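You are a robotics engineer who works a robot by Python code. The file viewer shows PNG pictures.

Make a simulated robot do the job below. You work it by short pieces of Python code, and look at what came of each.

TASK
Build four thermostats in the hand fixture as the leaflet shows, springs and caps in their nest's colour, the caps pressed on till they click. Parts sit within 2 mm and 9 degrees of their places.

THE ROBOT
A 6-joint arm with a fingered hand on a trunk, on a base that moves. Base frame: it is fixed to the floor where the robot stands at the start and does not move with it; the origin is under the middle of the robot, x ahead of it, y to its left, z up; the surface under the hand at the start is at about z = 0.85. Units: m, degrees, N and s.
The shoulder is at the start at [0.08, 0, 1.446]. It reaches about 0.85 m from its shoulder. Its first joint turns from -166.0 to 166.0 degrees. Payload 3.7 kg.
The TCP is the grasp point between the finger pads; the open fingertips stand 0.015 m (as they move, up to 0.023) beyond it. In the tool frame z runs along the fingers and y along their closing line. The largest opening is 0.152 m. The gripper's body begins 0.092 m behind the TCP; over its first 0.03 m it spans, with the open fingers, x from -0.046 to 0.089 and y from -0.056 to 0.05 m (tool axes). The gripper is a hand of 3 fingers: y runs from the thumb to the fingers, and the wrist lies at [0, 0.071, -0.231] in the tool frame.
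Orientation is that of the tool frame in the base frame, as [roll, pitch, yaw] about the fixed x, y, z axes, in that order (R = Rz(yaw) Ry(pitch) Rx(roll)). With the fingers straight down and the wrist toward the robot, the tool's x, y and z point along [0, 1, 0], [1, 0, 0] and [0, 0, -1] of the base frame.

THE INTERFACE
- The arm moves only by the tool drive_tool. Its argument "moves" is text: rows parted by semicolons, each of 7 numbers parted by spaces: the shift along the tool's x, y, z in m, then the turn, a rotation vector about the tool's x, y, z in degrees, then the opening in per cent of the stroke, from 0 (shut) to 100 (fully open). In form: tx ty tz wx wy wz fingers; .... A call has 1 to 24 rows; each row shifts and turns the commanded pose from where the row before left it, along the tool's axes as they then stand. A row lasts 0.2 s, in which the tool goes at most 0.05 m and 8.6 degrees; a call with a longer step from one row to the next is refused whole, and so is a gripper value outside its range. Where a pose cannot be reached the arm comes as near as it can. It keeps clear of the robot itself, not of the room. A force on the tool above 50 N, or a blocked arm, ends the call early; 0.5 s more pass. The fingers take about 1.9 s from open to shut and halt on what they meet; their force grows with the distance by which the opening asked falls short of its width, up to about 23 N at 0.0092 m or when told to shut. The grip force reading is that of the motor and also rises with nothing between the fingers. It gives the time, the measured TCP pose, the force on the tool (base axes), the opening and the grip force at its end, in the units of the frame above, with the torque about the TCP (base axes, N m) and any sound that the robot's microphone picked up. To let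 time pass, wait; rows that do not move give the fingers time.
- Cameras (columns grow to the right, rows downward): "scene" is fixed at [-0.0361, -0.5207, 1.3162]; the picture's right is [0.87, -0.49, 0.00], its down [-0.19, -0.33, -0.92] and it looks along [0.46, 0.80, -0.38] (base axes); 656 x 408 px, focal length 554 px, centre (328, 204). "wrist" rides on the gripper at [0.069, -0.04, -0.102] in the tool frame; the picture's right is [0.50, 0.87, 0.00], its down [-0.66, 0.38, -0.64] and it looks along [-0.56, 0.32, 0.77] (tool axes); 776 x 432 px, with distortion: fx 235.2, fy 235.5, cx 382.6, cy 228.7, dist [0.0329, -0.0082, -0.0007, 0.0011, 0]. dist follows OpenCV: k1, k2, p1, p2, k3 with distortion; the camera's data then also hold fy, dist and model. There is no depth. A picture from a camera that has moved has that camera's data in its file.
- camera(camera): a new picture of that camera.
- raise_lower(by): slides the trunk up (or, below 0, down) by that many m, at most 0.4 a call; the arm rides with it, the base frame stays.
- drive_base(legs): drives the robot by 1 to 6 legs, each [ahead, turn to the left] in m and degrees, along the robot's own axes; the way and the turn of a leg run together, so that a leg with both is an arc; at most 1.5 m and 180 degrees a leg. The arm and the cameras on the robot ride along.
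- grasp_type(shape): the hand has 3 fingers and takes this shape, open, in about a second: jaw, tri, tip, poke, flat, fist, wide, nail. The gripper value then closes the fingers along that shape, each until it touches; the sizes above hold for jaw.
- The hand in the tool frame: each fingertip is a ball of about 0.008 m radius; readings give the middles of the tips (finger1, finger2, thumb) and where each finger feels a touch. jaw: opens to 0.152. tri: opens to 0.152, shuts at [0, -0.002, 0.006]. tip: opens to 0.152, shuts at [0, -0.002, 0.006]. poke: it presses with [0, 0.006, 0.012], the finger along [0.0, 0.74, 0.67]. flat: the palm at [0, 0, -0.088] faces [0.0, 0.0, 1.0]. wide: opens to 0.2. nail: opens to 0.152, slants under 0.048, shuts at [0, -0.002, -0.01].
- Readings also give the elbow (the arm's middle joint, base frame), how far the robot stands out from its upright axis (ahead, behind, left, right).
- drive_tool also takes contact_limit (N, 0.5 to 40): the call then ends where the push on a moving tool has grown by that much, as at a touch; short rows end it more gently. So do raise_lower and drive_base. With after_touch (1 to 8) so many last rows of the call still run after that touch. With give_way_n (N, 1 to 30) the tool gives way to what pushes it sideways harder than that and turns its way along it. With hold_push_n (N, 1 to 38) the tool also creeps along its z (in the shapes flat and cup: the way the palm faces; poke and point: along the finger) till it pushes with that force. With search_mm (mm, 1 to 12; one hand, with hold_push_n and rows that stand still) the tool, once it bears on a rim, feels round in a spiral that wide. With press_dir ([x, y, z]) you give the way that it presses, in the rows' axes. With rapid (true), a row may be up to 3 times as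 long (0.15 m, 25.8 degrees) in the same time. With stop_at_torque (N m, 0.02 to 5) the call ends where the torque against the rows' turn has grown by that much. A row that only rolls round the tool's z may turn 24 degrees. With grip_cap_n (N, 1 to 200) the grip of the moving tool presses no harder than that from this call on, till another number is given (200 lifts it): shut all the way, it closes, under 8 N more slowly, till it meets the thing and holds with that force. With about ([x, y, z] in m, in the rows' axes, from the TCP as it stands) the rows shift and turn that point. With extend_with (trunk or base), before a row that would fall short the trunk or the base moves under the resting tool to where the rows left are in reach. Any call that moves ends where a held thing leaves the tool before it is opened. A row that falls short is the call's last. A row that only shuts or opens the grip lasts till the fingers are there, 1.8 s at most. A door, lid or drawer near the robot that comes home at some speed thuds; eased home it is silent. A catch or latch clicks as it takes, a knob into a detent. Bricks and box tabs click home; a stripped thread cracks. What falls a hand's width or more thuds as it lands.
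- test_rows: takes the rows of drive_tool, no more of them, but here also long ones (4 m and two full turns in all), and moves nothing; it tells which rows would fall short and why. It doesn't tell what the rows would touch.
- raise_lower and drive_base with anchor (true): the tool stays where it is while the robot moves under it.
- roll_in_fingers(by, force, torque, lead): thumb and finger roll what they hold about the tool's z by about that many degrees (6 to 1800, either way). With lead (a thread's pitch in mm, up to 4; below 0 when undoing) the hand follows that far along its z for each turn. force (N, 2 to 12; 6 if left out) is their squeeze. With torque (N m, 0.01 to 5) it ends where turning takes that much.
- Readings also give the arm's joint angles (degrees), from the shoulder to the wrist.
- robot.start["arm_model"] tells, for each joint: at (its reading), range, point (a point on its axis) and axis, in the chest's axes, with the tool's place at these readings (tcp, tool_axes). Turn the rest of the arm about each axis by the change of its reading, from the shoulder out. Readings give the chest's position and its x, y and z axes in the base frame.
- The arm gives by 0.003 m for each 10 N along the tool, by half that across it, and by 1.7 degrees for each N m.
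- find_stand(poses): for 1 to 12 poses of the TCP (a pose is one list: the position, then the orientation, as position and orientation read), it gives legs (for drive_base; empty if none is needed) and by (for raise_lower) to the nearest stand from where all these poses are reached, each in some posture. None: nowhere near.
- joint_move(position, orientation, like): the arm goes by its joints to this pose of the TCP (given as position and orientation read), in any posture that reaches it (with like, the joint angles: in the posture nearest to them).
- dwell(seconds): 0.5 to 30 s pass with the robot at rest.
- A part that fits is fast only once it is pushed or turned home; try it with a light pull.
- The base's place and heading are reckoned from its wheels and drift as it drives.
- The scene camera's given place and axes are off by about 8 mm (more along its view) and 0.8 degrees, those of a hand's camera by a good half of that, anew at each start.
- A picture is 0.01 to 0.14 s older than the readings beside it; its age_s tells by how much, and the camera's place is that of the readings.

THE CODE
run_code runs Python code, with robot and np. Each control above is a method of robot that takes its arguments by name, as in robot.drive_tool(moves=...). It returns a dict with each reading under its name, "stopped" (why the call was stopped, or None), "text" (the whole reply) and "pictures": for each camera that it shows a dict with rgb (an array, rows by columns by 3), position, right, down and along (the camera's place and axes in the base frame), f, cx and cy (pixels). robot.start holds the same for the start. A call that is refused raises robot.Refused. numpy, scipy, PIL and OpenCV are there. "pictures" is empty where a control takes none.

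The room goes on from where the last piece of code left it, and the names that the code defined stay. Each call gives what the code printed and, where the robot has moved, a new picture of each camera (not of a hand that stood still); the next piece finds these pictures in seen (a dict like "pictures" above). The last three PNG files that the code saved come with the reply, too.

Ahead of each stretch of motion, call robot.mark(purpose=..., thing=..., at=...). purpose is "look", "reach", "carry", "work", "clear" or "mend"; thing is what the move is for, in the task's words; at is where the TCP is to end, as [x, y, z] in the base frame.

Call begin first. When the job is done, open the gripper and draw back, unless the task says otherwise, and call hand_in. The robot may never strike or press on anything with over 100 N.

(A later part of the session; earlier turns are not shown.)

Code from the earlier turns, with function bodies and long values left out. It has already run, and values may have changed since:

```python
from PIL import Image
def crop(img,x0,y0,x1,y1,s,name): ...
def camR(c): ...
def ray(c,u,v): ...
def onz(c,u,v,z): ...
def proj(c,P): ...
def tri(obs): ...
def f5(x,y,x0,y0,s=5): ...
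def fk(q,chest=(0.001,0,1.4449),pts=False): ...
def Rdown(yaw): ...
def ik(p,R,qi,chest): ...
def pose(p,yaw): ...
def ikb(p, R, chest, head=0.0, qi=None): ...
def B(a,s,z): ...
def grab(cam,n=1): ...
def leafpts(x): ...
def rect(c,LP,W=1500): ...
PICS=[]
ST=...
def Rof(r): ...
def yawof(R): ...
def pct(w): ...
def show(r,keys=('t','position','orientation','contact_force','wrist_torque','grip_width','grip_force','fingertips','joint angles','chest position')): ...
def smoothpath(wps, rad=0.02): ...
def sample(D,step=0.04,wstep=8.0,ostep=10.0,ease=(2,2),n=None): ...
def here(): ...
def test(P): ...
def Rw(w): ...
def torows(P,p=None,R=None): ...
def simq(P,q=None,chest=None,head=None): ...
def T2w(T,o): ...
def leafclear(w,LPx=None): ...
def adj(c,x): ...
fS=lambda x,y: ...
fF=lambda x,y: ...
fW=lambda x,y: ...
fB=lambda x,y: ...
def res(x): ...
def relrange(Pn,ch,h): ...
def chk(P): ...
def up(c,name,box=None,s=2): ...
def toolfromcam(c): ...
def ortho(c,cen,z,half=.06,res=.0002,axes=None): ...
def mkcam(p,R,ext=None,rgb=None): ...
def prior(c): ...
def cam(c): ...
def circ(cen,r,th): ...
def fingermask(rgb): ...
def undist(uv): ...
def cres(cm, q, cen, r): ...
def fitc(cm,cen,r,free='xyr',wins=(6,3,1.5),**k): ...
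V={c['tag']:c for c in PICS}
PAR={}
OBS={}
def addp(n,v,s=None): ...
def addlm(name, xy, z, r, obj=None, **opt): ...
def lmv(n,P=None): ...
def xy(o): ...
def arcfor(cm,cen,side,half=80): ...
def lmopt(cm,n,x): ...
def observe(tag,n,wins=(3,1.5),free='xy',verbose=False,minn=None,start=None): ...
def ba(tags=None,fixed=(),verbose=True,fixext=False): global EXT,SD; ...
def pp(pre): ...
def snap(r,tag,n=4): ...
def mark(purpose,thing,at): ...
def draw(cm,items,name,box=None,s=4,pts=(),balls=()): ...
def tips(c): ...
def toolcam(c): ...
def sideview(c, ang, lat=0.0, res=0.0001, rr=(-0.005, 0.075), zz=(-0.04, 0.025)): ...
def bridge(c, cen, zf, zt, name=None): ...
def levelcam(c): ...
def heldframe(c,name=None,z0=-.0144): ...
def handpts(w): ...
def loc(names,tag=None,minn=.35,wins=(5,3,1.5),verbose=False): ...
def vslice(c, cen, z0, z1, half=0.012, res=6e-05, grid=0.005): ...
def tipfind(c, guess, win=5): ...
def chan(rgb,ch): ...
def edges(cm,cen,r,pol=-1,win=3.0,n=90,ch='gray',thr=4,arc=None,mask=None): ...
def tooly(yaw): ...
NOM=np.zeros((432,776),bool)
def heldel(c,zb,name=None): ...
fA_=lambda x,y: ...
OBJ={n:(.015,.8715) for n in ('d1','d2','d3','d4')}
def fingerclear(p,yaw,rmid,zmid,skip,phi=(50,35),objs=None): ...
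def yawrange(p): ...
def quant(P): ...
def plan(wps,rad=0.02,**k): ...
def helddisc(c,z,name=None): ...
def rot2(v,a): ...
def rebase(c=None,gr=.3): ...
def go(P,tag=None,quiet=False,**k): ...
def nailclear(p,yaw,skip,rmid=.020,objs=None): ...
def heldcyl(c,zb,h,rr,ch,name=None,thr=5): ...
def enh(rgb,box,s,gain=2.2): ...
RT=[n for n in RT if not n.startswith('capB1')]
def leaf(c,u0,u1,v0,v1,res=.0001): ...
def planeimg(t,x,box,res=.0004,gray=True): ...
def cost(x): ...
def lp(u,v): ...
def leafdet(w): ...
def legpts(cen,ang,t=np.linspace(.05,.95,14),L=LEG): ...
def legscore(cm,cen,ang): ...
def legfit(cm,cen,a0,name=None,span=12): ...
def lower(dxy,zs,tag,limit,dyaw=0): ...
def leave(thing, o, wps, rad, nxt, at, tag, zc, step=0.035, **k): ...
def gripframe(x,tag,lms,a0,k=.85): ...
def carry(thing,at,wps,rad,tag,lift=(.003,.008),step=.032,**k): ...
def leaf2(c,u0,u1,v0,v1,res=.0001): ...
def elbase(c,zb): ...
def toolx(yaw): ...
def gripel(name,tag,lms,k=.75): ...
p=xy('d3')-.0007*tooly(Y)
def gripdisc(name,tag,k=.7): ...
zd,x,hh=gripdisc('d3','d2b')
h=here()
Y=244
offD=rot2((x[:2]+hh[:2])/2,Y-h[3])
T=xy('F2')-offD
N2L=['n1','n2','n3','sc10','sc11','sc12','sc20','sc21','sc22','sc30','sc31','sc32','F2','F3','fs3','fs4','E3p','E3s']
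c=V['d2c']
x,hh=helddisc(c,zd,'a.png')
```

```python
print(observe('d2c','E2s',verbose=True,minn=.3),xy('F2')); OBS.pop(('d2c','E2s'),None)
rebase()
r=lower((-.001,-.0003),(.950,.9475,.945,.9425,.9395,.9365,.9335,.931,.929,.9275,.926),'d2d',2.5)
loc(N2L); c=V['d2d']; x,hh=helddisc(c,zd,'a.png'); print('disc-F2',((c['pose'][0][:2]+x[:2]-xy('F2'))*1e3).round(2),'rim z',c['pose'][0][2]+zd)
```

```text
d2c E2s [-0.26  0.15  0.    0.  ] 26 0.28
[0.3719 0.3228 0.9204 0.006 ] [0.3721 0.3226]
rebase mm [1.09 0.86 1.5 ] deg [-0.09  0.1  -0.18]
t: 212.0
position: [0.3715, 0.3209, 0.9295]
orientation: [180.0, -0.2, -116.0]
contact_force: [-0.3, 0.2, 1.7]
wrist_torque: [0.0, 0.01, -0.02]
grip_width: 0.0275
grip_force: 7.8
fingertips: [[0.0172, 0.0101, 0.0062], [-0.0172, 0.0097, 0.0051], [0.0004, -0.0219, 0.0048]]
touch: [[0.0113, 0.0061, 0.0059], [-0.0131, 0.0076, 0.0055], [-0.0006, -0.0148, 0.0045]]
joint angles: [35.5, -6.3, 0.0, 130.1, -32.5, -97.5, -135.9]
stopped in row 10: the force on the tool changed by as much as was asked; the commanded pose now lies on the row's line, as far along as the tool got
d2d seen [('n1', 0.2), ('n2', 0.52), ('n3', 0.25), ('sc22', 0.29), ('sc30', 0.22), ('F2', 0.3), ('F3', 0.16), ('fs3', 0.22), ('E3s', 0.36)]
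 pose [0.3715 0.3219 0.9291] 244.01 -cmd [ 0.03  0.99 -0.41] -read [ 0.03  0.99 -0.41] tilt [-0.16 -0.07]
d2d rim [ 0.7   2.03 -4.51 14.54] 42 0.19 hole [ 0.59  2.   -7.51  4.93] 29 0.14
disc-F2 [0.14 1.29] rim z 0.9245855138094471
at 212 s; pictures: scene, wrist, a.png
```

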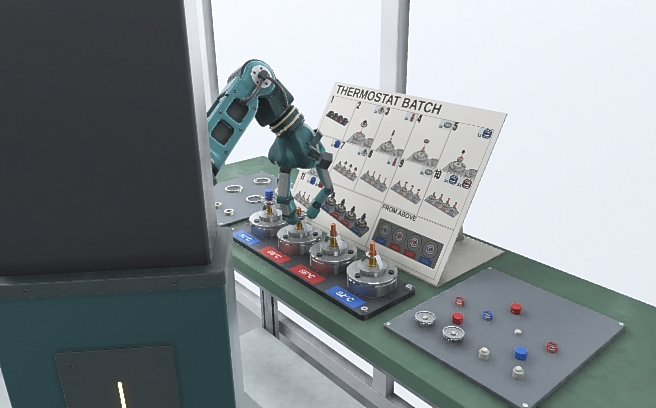

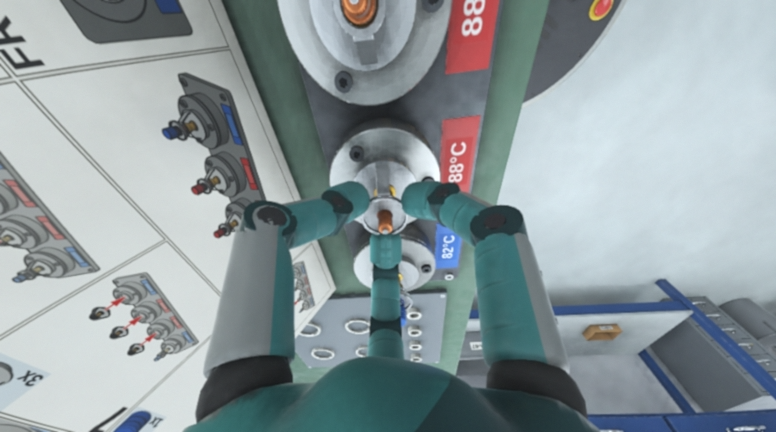

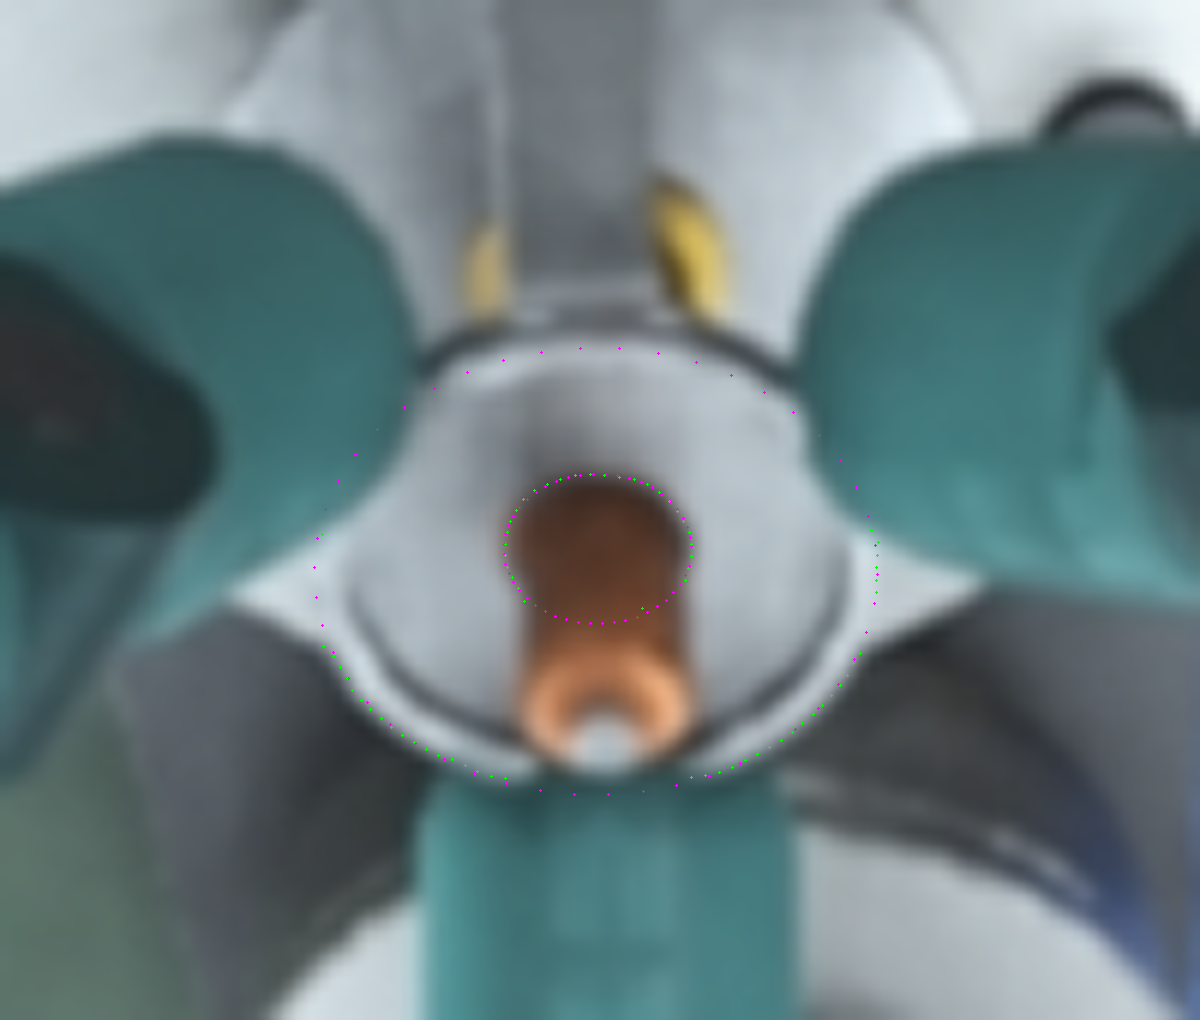

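```python
ims=[]
for t,cen in (('d1f',xy('E1b')),('d2d',xy('F2'))):
    cm=cam(V[t]); x_,E,e=fitc(cm,np.r_[cen,.9245],PAR['r.disc'],free='xyz',wins=(3,1.5),thr=8,n=70,arc=arcfor(cm,cen,'far',110),mask=NOM)
    x3,E,e=fitc(cm,np.r_[cen,.9245],PAR['r.disc'],free='z',wins=(3,1.5),thr=8,n=70,arc=arcfor(cm,cen,'far',110),mask=NOM)
    print(t,V[t]['pose'][0],x_,x3,V[t]['r']['contact_force']); ims.append(vslice(V[t],cen,.90,.945,half=.018,res=.00006))
Image.fromarray(np.hstack(ims)).save('a.png')
```

```text
d1f [0.3559 0.4154 0.9291] [0.3552 0.4158 0.926  0.0145] [0.3554 0.4166 0.925  0.0145] [0.8, 0.5, 1.9]
d2d [0.3715 0.3219 0.9291] [0.3723 0.3232 0.9253 0.0145] [0.3721 0.3226 0.9258 0.0145] [-0.3, 0.2, 1.7]
at 212 s; pictures: a.png
```

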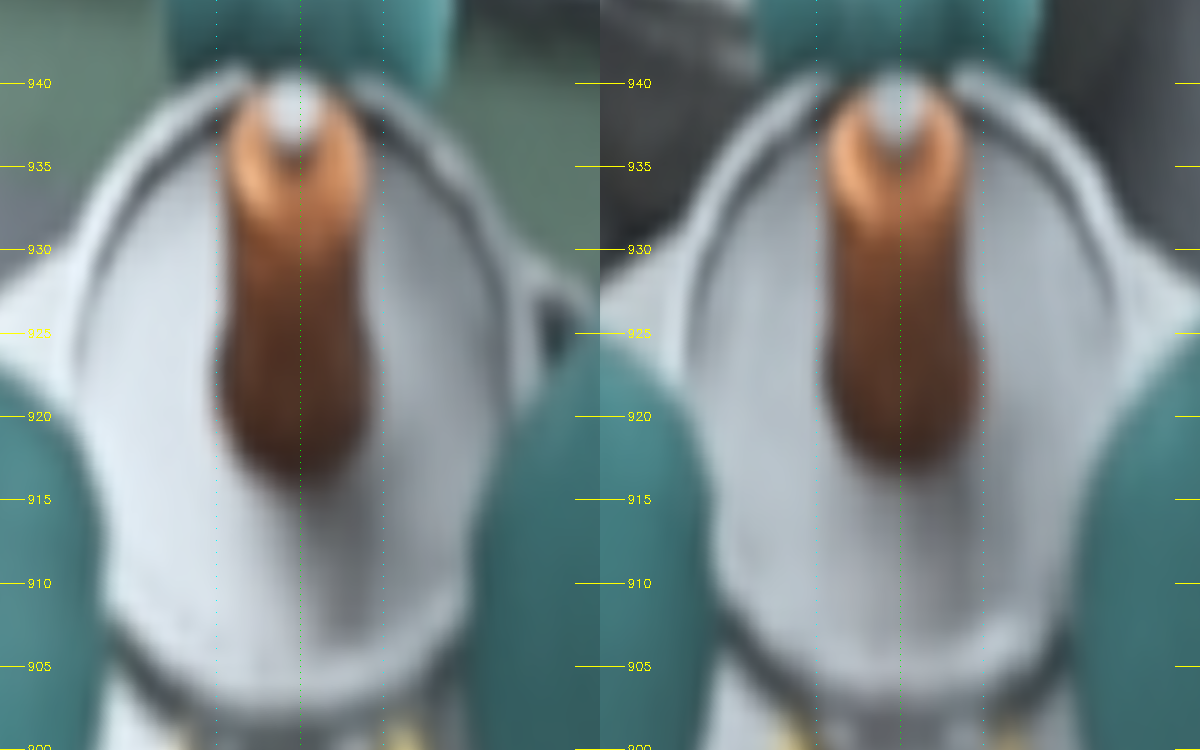

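```python
rebase(); h=here(); Y=216; p=xy('d2')-.0004*tooly(Y)
r=leave('valve disc',25,[[h[0],h[1],.968,h[3],25],[.409,.07,.968,222,25],[p[0],p[1],.92,Y,25],[p[0],p[1],.8762,Y,25]],[.016,.04,.024],'valve disc',np.r_[p,.8758],'d3a',.968,step=.035)
loc(RT); c=V['d3a']; x,hh=helddisc(c,.8712-c['pose'][0][2],'a.png'); print('part-TCP',((xy('d2')-c['pose'][0][:2])*1e3).round(2))
```

```text
rebase mm [ 0.03  0.99 -0.41] deg [-0.07  0.16  0.06]
rows 15 ik err 0.0 q min [  35.   -5.   99.  -33. -104. -166.] max [ 104.   11.  138.  -10.  -70. -137.] leaf 0.075
t 213.3 [0.3713, 0.3208, 0.929] F [0.0, -0.4, -0.1] w 0.0379 0.0 stopped None
t: 216.7
position: [0.4197, -0.0422, 0.8768]
orientation: [179.9, 0.2, -144.1]
contact_force: [1.3, -0.2, 0.4]
wrist_torque: [-0.02, 0.0, 0.01]
grip_width: 0.0391
grip_force: 0.0
fingertips: [[0.0237, 0.0146, 0.007], [-0.024, 0.0141, 0.0066], [-0.0002, -0.0276, 0.0062]]
joint angles: [104.7, 9.5, 0.0, 99.2, -10.0, -70.0, -164.8]
d3a seen [('capR2t', 0.11), ('capB2t', 0.24), ('capB2b', 0.2), ('sB1t', 0.17), ('sB1b', 0.41), ('sR1t', 0.18), ('sR1b', 0.2), ('sR2t', 0.25), ('sR2b', 0.15), ('d1', 0.08), ('d2', 0.1), ('d1peg', 0.15), ('d2peg', 0.36), ('d3peg', 0.22), ('tscr2', 0.18)]
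 pose [ 0.4201 -0.0422  0.8762] 215.9 -cmd [-0.46 -0.14  0.03] -read [ 0.37 -0.02 -0.57] tilt [0.09 0.22]
d3a rim [ 0.23  0.54 -5.03 14.55] 70 0.1 hole [ 0.39  1.01 -8.03  5.01] 39 0.17
part-TCP [0.23 0.48]
at 217 s; pictures: scene, wrist, a.png
```

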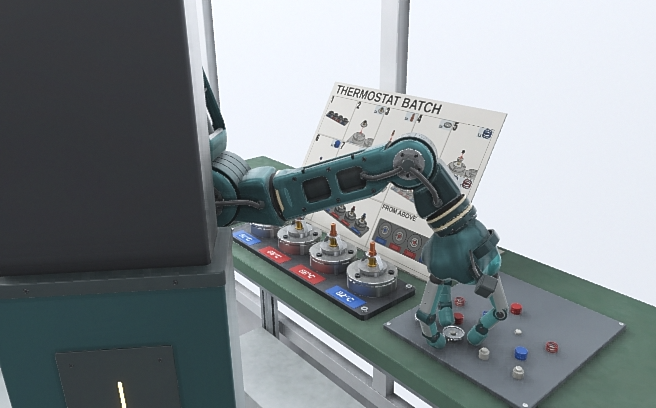

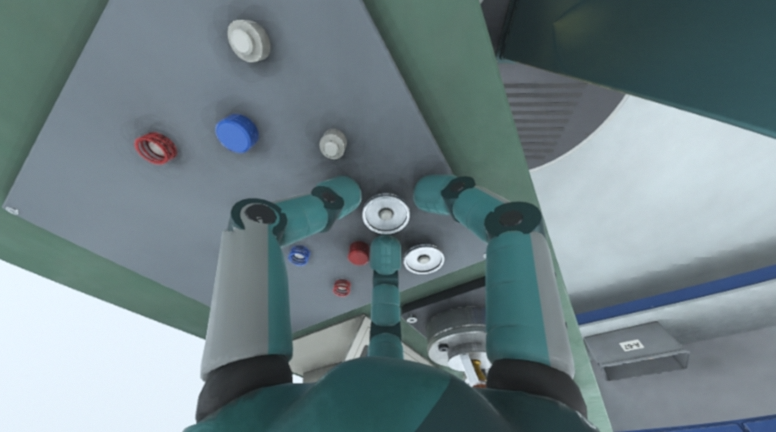

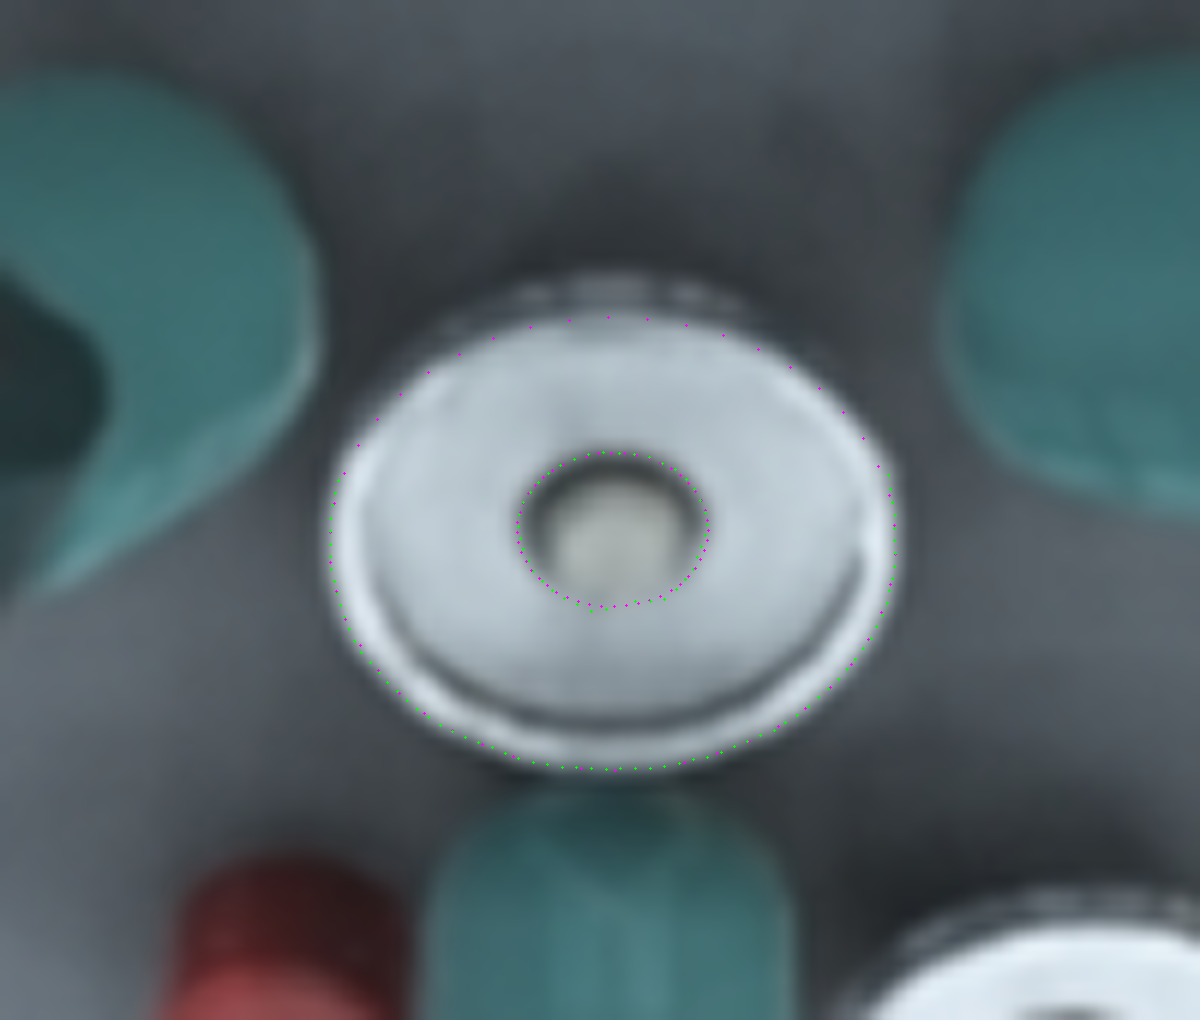

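```python
def gripdisc2(name,tag):
    c=PICS[-1]; rebase(); h=here(); e=(xy(name)-h[:2]); dz=.8759-h[2]
    w=list(h[:4]); rows=[]
    if np.linalg.norm(e)>.0008 or abs(dz)>.0006: w=[h[0]+.7*e[0],h[1]+.7*e[1],h[2]+dz*.85,h[3]]; rows=[w+[h[4]]]
    r=go(np.array(rows+[w+[0],w+[0],w+[0]]),tag,grip_cap_n=7.5)
    RT.remove(name); OBJ.pop(name); OBJ[name+'peg']=(.007,.8705)
    loc(RT); c=V[tag]; zd=.8712-c['pose'][0][2]; x,hh=helddisc(c,zd,'b.png')
    ok=r['grip_force']>5 and r.get('touch') is not None and len(r['touch'])==3 and np.linalg.norm(x[:2])<.0018 and np.linalg.norm(x[:2]-hh[:2])<.001
    return zd,x,hh,ok
zd,x,hh,ok=gripdisc2('d2','d3b')
if ok:
    rebase(); h=here(); Y=232; offD=rot2((x[:2]+hh[:2])/2,Y-h[3]); T=xy('F3')-offD; print(offD)
    r=carry('valve disc',np.r_[T,.9295],[[h[0],h[1],.92,h[3],0],[.412,.065,.968,221,0],[T[0],T[1],.968,Y,0],[T[0],T[1],.949,Y,0]],[.024,.045,.014],'d3c',lift=(.003,.008),step=.035)
    N3L=['n2','n3','n4','sc20','sc21','sc22','sc30','sc31','sc32','sc40','sc41','sc42','F2','F3','F4','fs1','fs2','fs3','fs4','E4p','E4s','E3s']
    loc(N3L); c=V['d3c']; x,hh=helddisc(c,zd,'a.png'); print('disc-F3',((c['pose'][0][:2]+x[:2]-xy('F3'))*1e3).round(2),'E3b-F3',((xy('E3b')-xy('F3'))*1e3).round(2))
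```

```text
rebase mm [-0.46 -0.14  0.03] deg [ 0.22 -0.09 -0.1 ]
t: 217.8
position: [0.4197, -0.0421, 0.8768]
orientation: [-180.0, 0.2, -144.1]
contact_force: [-0.3, 1.1, -1.1]
mean force: [-0.24, -0.11, 0.43]
wrist_torque: [-0.01, -0.02, -0.01]
grip_width: 0.0262
grip_force: 7.0
fingertips: [[0.0173, 0.0101, 0.0065], [-0.0182, 0.0114, 0.006], [0.0, -0.0206, 0.0063]]
touch: [[0.0118, 0.0059, 0.0061], [-0.0134, 0.0063, 0.0061], [-0.0007, -0.0157, 0.0063]]
joint angles: [104.7, 9.5, 0.0, 99.3, -10.0, -70.0, -164.8]
d3b seen [('capR2t', 0.21), ('capB2t', 0.16), ('capB2b', 0.21), ('sB1t', 0.17), ('sR1t', 0.12), ('sR1b', 0.15), ('sR2t', 0.22), ('sR2b', 0.17), ('d1', 0.12), ('d1peg', 0.32), ('d2peg', 0.15), ('d3peg', 0.34), ('tscr2', 0.25)]
 pose [ 0.4199 -0.0422  0.8763] 215.9 -cmd [-0.14  0.06  0.04] -read [ 0.22 -0.05 -0.53] tilt [0.15 0.1 ]
d3b rim [ 0.59  0.78 -5.07 14.56] 54 0.22 hole [ 0.82  1.39 -8.07  4.95] 38 0.2
rebase mm [-0.14  0.06  0.04] deg [ 0.1  -0.15 -0.07]
[0.0004 0.0012]
rows 14 ik err 0.0 q min [  56.   -5.  100.  -29. -101. -166.] max [ 104.   11.  136.  -10.  -71. -145.] leaf 0.09
t: 221.1
position: [0.3888, 0.2264, 0.9454]
orientation: [-179.7, -0.1, -128.1]
contact_force: [-0.5, 0.0, 0.8]
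wrist_torque: [0.03, -0.02, -0.02]
grip_width: 0.0256
grip_force: 7.8
fingertips: [[0.0173, 0.0101, 0.0065], [-0.0183, 0.0106, 0.0057], [0.0, -0.0206, 0.0063]]
touch: [[0.0129, 0.0056, 0.0063], [-0.0134, 0.0074, 0.0057], [-0.0011, -0.0142, 0.0059]]
joint angles: [56.4, -5.5, 0.0, 133.5, -28.7, -97.3, -144.3]
d3c seen [('n2', 0.21), ('n3', 0.34), ('n4', 0.17), ('sc21', 0.37), ('sc31', 0.22), ('sc32', 0.15), ('sc40', 0.34), ('F2', 0.27), ('F3', 0.2), ('F4', 0.2), ('E4p', 0.14), ('E4s', 0.25)]
 pose [0.3889 0.2274 0.9469] 231.96 -cmd [-0.35 -0.4  -2.12] -read [0.1  1.05 1.48] tilt [ 0.18 -0.22]
d3c rim [ 0.52  1.19 -5.07 14.55] 50 0.17 hole [ 0.82  0.92 -8.07  4.41] 28 0.2
disc-F3 [-0.2  -0.44] E3b-F3 [-0.16 -0.01]
at 221 s; pictures: scene, wrist, b.png, a.png
```

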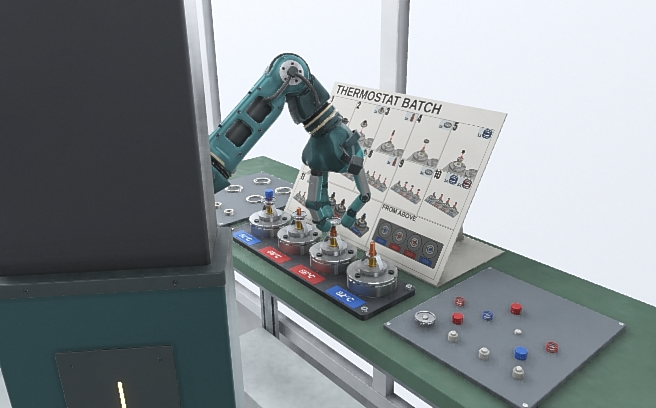

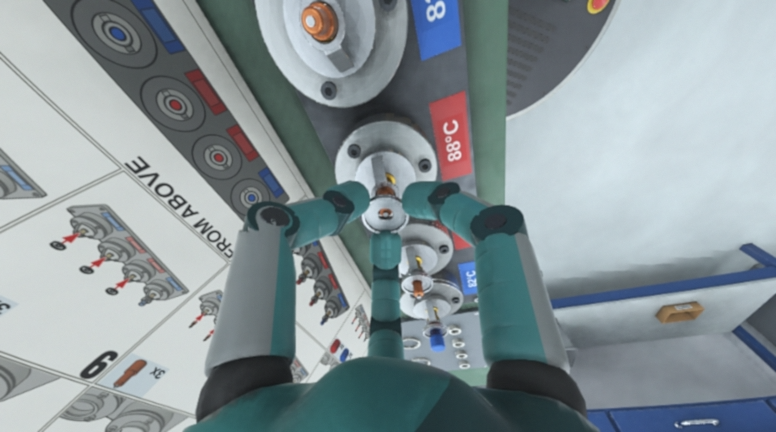

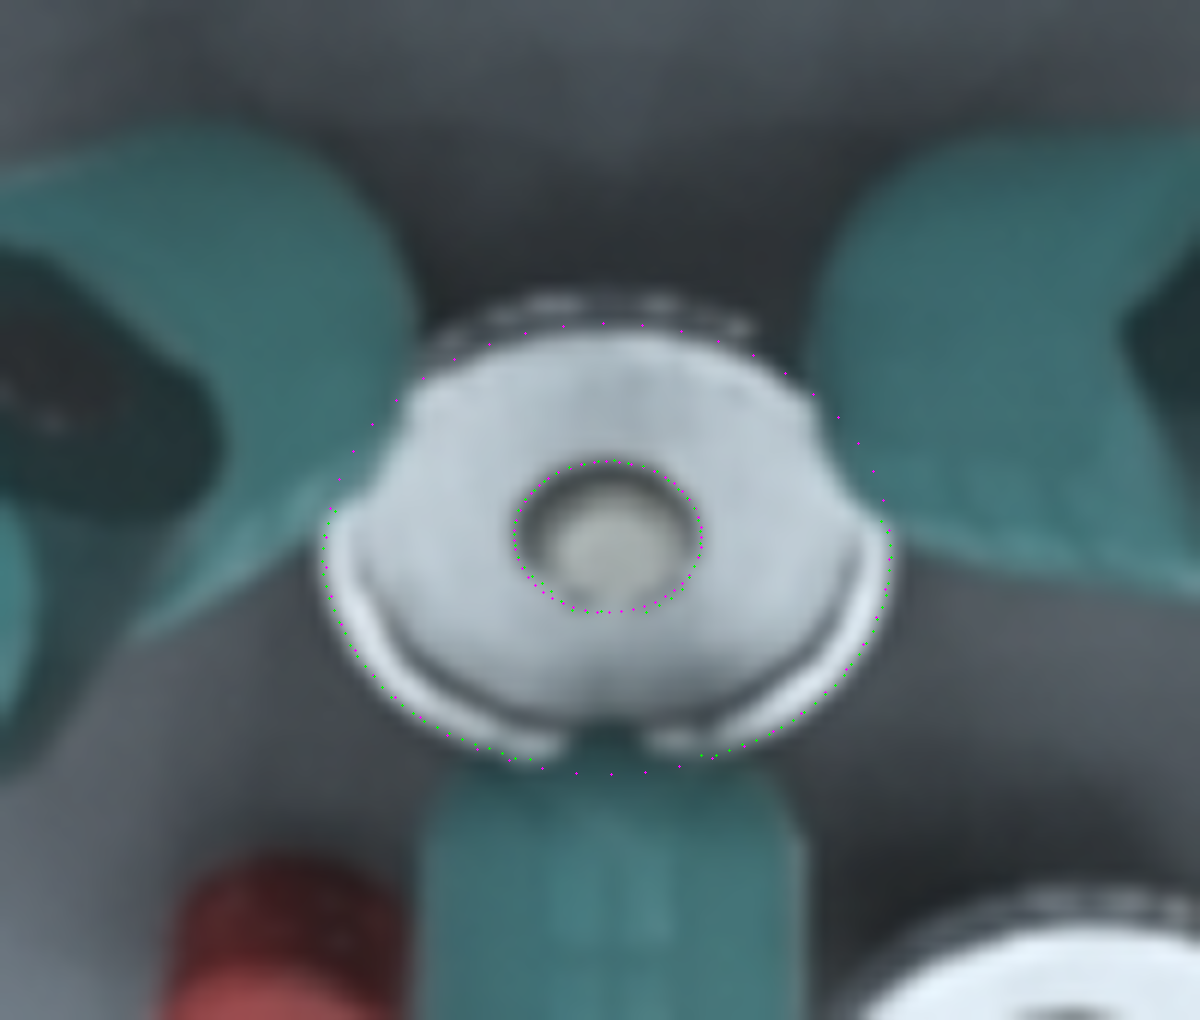

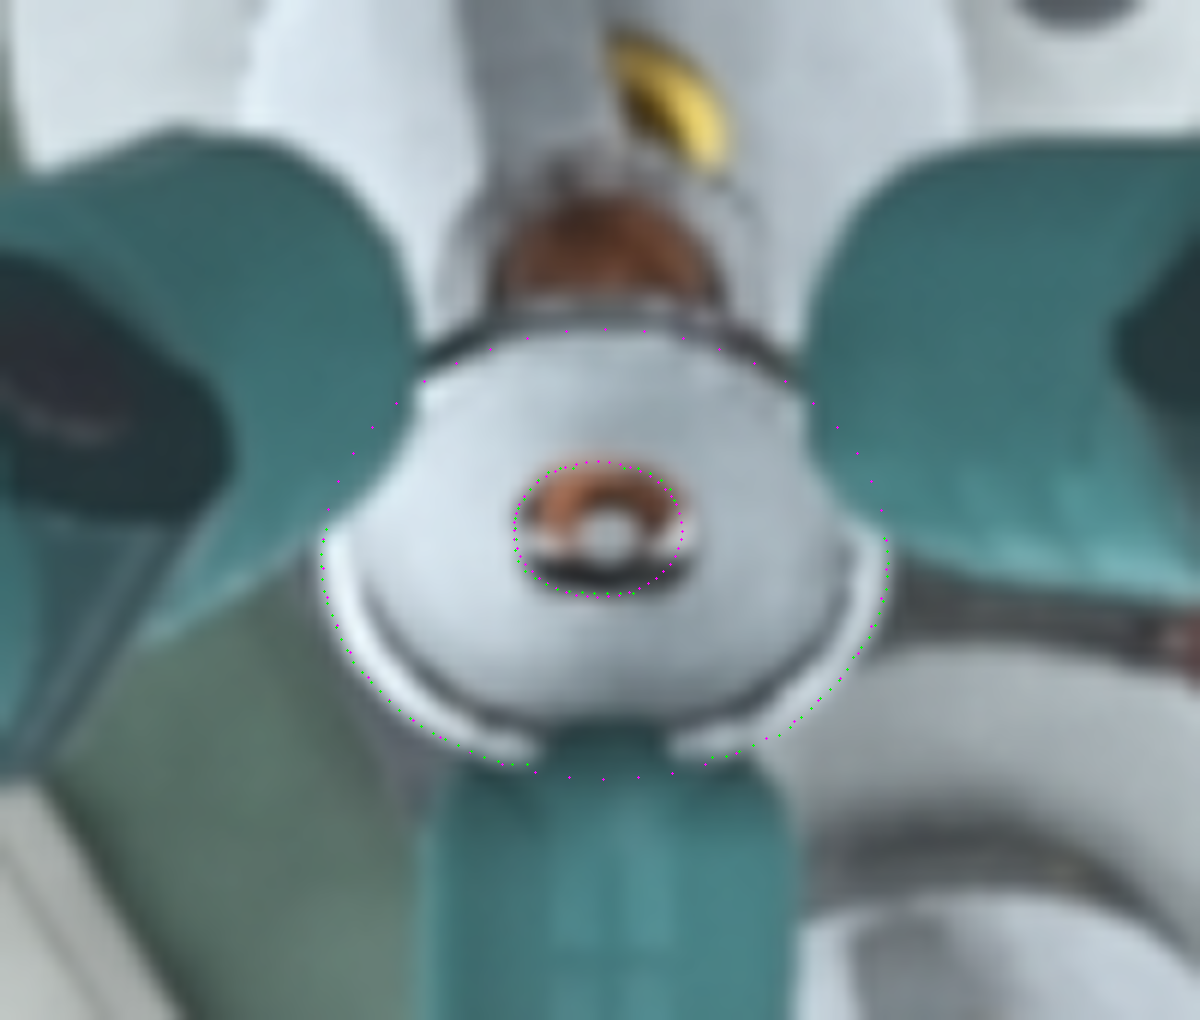

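```python
rebase()
r=lower((0,.0003),(.945,.9425,.9395,.9365,.9335,.931,.9295,.928,.9265),'d3d',2.5)
loc(N3L); c=V['d3d']; cen=xy('E3b'); cm=cam(c)
x3,E,e=fitc(cm,np.r_[cen,.925],PAR['r.disc'],free='z',wins=(3,1.5),thr=8,n=70,arc=arcfor(cm,cen,'far',110),mask=NOM); print('rim',x3)
Image.fromarray(np.hstack([vslice(V['d2d'],xy('F2'),.90,.945,half=.018),vslice(c,cen,.90,.945,half=.018)])).save('a.png')
```

```text
rebase mm [-0.35 -0.4  -2.12] deg [-0.22 -0.18 -0.04]
t: 223.4
position: [0.3891, 0.2268, 0.93]
orientation: [-179.7, 0.0, -128.1]
contact_force: [1.0, 1.0, 2.6]
wrist_torque: [0.02, 0.0, 0.01]
grip_width: 0.0268
grip_force: 7.5
fingertips: [[0.0173, 0.0101, 0.0065], [-0.0183, 0.0106, 0.0057], [0.0003, -0.0207, 0.0047]]
touch: [[0.0122, 0.0069, 0.0059], [-0.0125, 0.0073, 0.0063], [0.0, -0.0155, 0.0055]]
joint angles: [56.4, -7.0, 0.0, 130.7, -28.3, -93.3, -142.2]
d3d seen [('n2', 0.32), ('n3', 0.34), ('n4', 0.23), ('sc20', 0.59), ('sc21', 0.18), ('sc31', 0.08), ('sc32', 0.2), ('sc40', 0.43), ('F2', 0.14), ('F4', 0.17), ('E4p', 0.14), ('E4s', 0.24), ('E3s', 0.77)]
 pose [0.3896 0.2279 0.9293] 231.98 -cmd [0.67 0.15 2.84] -read [ 0.47  1.1  -0.66] tilt [ 0.25 -0.1 ]
rim [0.3893 0.2291 0.9238 0.0146]
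at 223 s; pictures: scene, wrist, a.png
```

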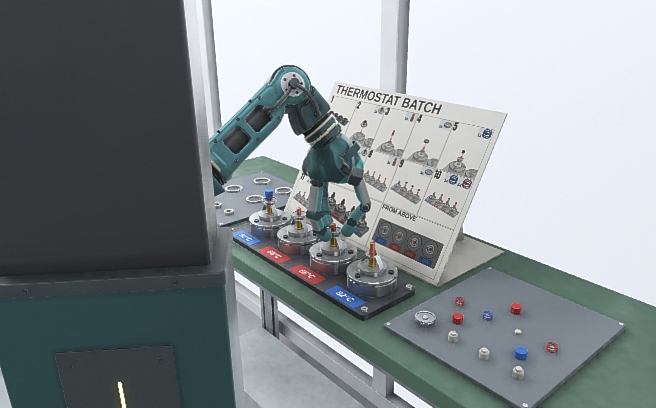

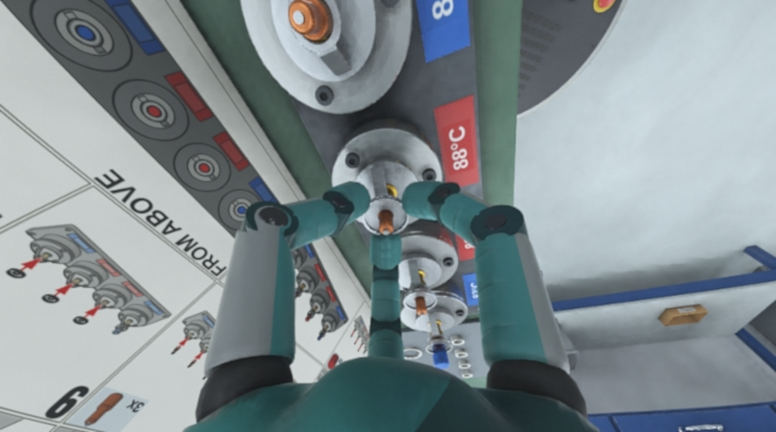

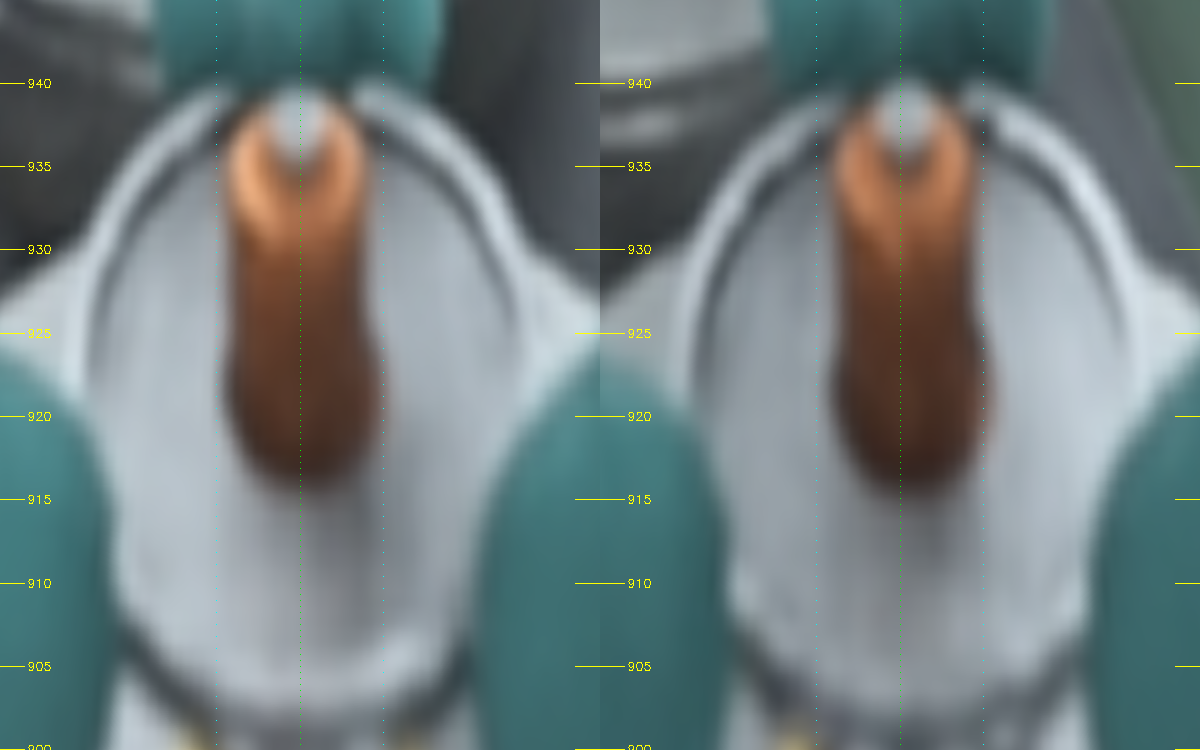

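```python
OBS.pop(('d3d','E3s'),None); N3L.remove('E3s'); N2L.remove('E3s')
rebase(); ST['p'][2]-=.0008; h=here(); Y=216; p=xy('d1')
r=leave('valve disc',25,[[h[0],h[1],.968,h[3],25],[.408,.08,.968,220,25],[p[0],p[1],.935,Y,25],[p[0],p[1],.8762,Y,25]],[.016,.03,.03],'valve disc',np.r_[p,.8758],'d4a',.968,step=.035)
loc(RT); c=V['d4a']; x,hh=helddisc(c,.8712-c['pose'][0][2],'a.png'); print('part-TCP',((xy('d1')-c['pose'][0][:2])*1e3).round(2))
```

```text
rebase mm [0.67 0.15 2.84] deg [-0.1  -0.25 -0.01]
rows 11 ik err 0.0 q min [  56.   -6.  107.  -29. -101. -162.] max [  98.    6.  136.  -14.  -73. -144.] leaf 0.069
t 224.1 [0.3893, 0.2279, 0.9284] F [0.6, -0.5, -0.4] w 0.0301 0.0 stopped None
t: 226.9
position: [0.4103, 0.0079, 0.8753]
orientation: [179.9, 0.0, -143.8]
contact_force: [-0.1, -0.5, -0.2]
wrist_torque: [-0.02, -0.01, -0.03]
grip_width: 0.0392
grip_force: 0.1
fingertips: [[0.0243, 0.0143, 0.0058], [-0.0244, 0.0131, 0.0062], [-0.0006, -0.0269, 0.0055]]
joint angles: [98.6, 3.4, 0.0, 106.8, -13.8, -72.7, -159.5]
d4a seen [('capR1t', 0.27), ('capR1b', 0.15), ('capB2t', 0.32), ('capB2b', 0.33), ('sB1t', 0.19), ('sR1t', 0.2), ('sR1b', 0.3), ('sR2t', 0.24), ('sR2b', 0.2), ('d1', 0.12), ('d1peg', 0.32), ('d2peg', 0.22), ('d3peg', 0.32)]
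 pose [0.4105 0.008  0.8754] 216.15 -cmd [-0.66  0.41 -0.85] -read [0.21 0.1  0.05] tilt [-0.13  0.13]
d4a rim [ 0.68 -0.52 -4.15 14.55] 68 0.12 hole [ 0.83  0.11 -7.15  5.05] 34 0.1
part-TCP [ 0.64 -0.41]
at 227 s; pictures: scene, wrist, a.png
```

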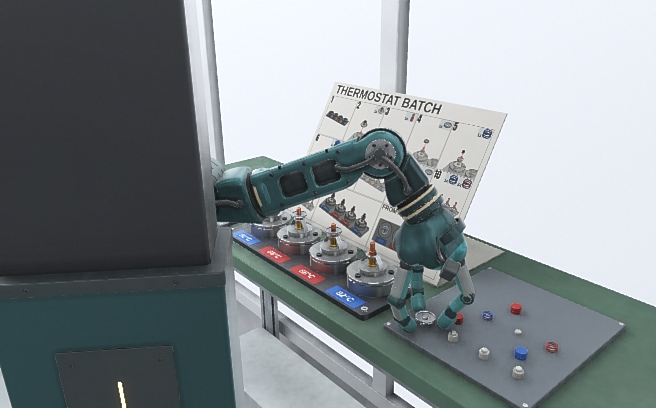

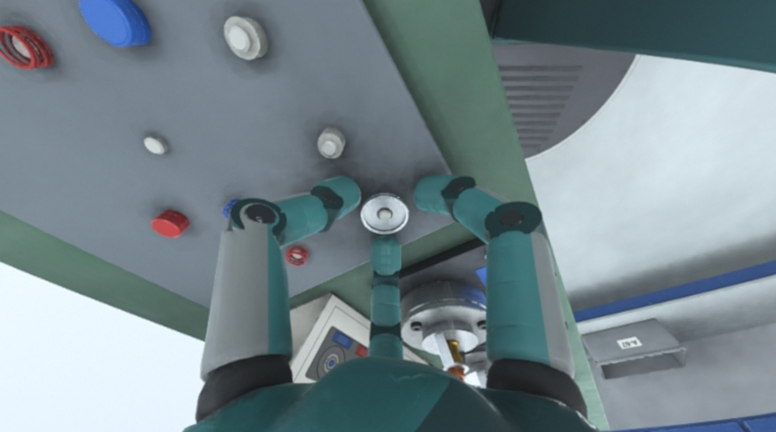

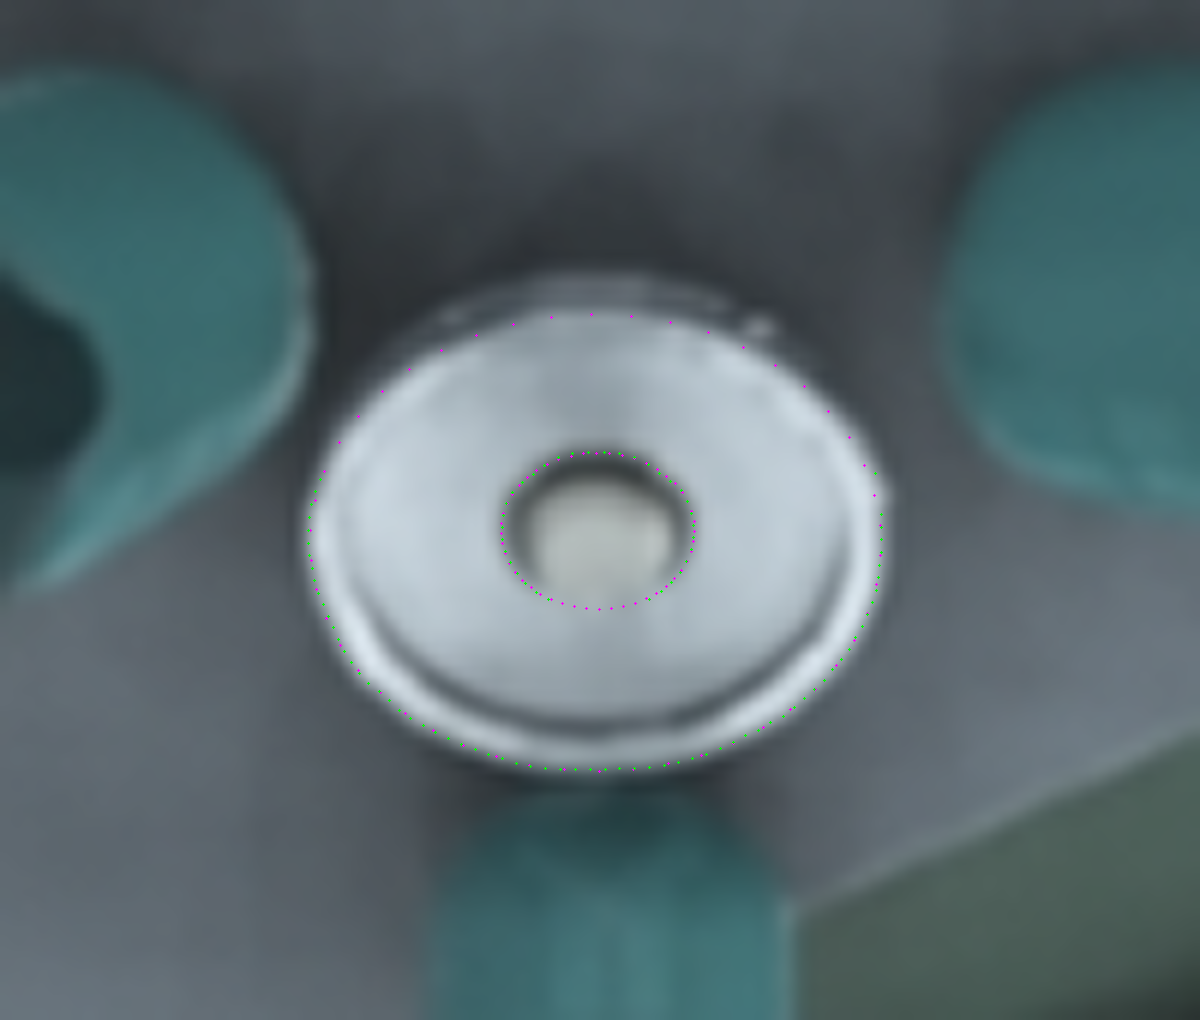

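```python
zd,x,hh,ok=gripdisc2('d1','d4b')
if ok:
    rebase(); h=here(); Y=220; offD=rot2((x[:2]+hh[:2])/2,Y-h[3]); T=(xy('E4')+xy('F4'))/2-offD; print(offD,xy('E4'),xy('E4b'),xy('F4'))
    r=carry('valve disc',np.r_[T,.9295],[[h[0],h[1],.935,h[3],0],[.409,.07,.968,218,0],[T[0],T[1],.968,Y,0],[T[0],T[1],.9485,Y,0]],[.03,.03,.014],'d4c',lift=(.003,.008),step=.032)
    N4L=['n2','n3','n4','sc20','sc21','sc22','sc30','sc31','sc32','sc40','sc41','sc42','F3','F4','fs1','fs2','tscr','tscr2','tscr3','tscr4','sR1t']
    loc(N4L); c=V['d4c']; x,hh=helddisc(c,zd,'a.png'); print('disc-E4',((c['pose'][0][:2]+x[:2]-xy('E4'))*1e3).round(2),'disc-F4',((c['pose'][0][:2]+x[:2]-xy('F4'))*1e3).round(2))
```

```text
rebase mm [-0.66  0.41 -0.85] deg [0.14 0.13 0.15]
t: 228.0
position: [0.4113, 0.0083, 0.876]
orientation: [-180.0, 0.1, -143.8]
contact_force: [0.3, 0.7, 0.3]
mean force: [0.24, -0.1, 0.28]
wrist_torque: [0.01, 0.0, 0.01]
grip_width: 0.0262
grip_force: 5.6
fingertips: [[0.0183, 0.01, 0.0063], [-0.0178, 0.0106, 0.006], [-0.0005, -0.0223, 0.0065]]
touch: [[0.0125, 0.0064, 0.0057], [-0.0123, 0.008, 0.007], [0.0005, -0.0149, 0.0065]]
joint angles: [98.6, 3.4, 0.0, 106.9, -13.8, -72.7, -159.5]
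d4b seen [('capR1t', 0.27), ('capR1b', 0.16), ('capB2t', 0.22), ('capB2b', 0.23), ('sB1t', 0.18), ('sB1b', 0.2), ('sR1t', 0.17), ('sR1b', 0.11), ('sR2t', 0.19), ('sR2b', 0.26), ('d1peg', 0.24), ('d2peg', 0.21), ('d3peg', 0.24)]
 pose [0.4103 0.0079 0.8758] 216.15 -cmd [-0.22 -0.14  0.43] -read [-1.01 -0.44 -0.22] tilt [-0.04  0.09]
d4b rim [ 0.3  -0.04 -4.58 14.55] 63 0.19 hole [ 0.56  0.32 -7.58  4.95] 33 0.17
rebase mm [-0.22 -0.14  0.43] deg [0.09 0.04 0.11]
[0.0004 0.0002] [0.4062 0.1356] [0.4062 0.1356] [0.4065 0.1357]
rows 11 ik err 0.0 q min [  75.   -1.  108.  -25.  -98. -162.] max [  98.    6.  131.  -14.  -74. -150.] leaf 0.077
t: 230.7
position: [0.4069, 0.1338, 0.9462]
orientation: [-180.0, 0.0, -140.2]
contact_force: [0.2, -0.5, -1.2]
wrist_torque: [0.01, -0.05, -0.04]
grip_width: 0.026
grip_force: 7.6
fingertips: [[0.017, 0.0101, 0.0057], [-0.0178, 0.0092, 0.0048], [-0.0003, -0.0215, 0.0057]]
touch: [[0.0119, 0.0061, 0.0058], [-0.0126, 0.007, 0.0061], [0.0, -0.0146, 0.0053]]
joint angles: [76.0, -0.6, 0.0, 128.4, -24.3, -94.5, -149.5]
d4c seen [('n2', 0.33), ('n4', 0.22), ('sc20', 0.35), ('sc22', 0.66), ('sc32', 0.24), ('sc41', 0.2), ('sc42', 0.19), ('F3', 0.21), ('F4', 0.27), ('fs1', 0.14), ('fs2', 0.15), ('tscr3', 0.36), ('sR1t', 0.15)]
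 pose [0.407  0.1339 0.9467] 219.82 -cmd [ 0.99 -1.57 -1.81] -read [0.06 0.11 0.49] tilt [ 0.   -0.02]
d4c rim [ 0.82  0.9  -4.58 14.55] 51 0.18 hole [ 0.85  0.97 -7.58  4.53] 34 0.23
disc-E4 [ 1.56 -0.74] disc-F4 [ 1.24 -0.9 ]
at 231 s; pictures: scene, wrist, b.png, a.png
```

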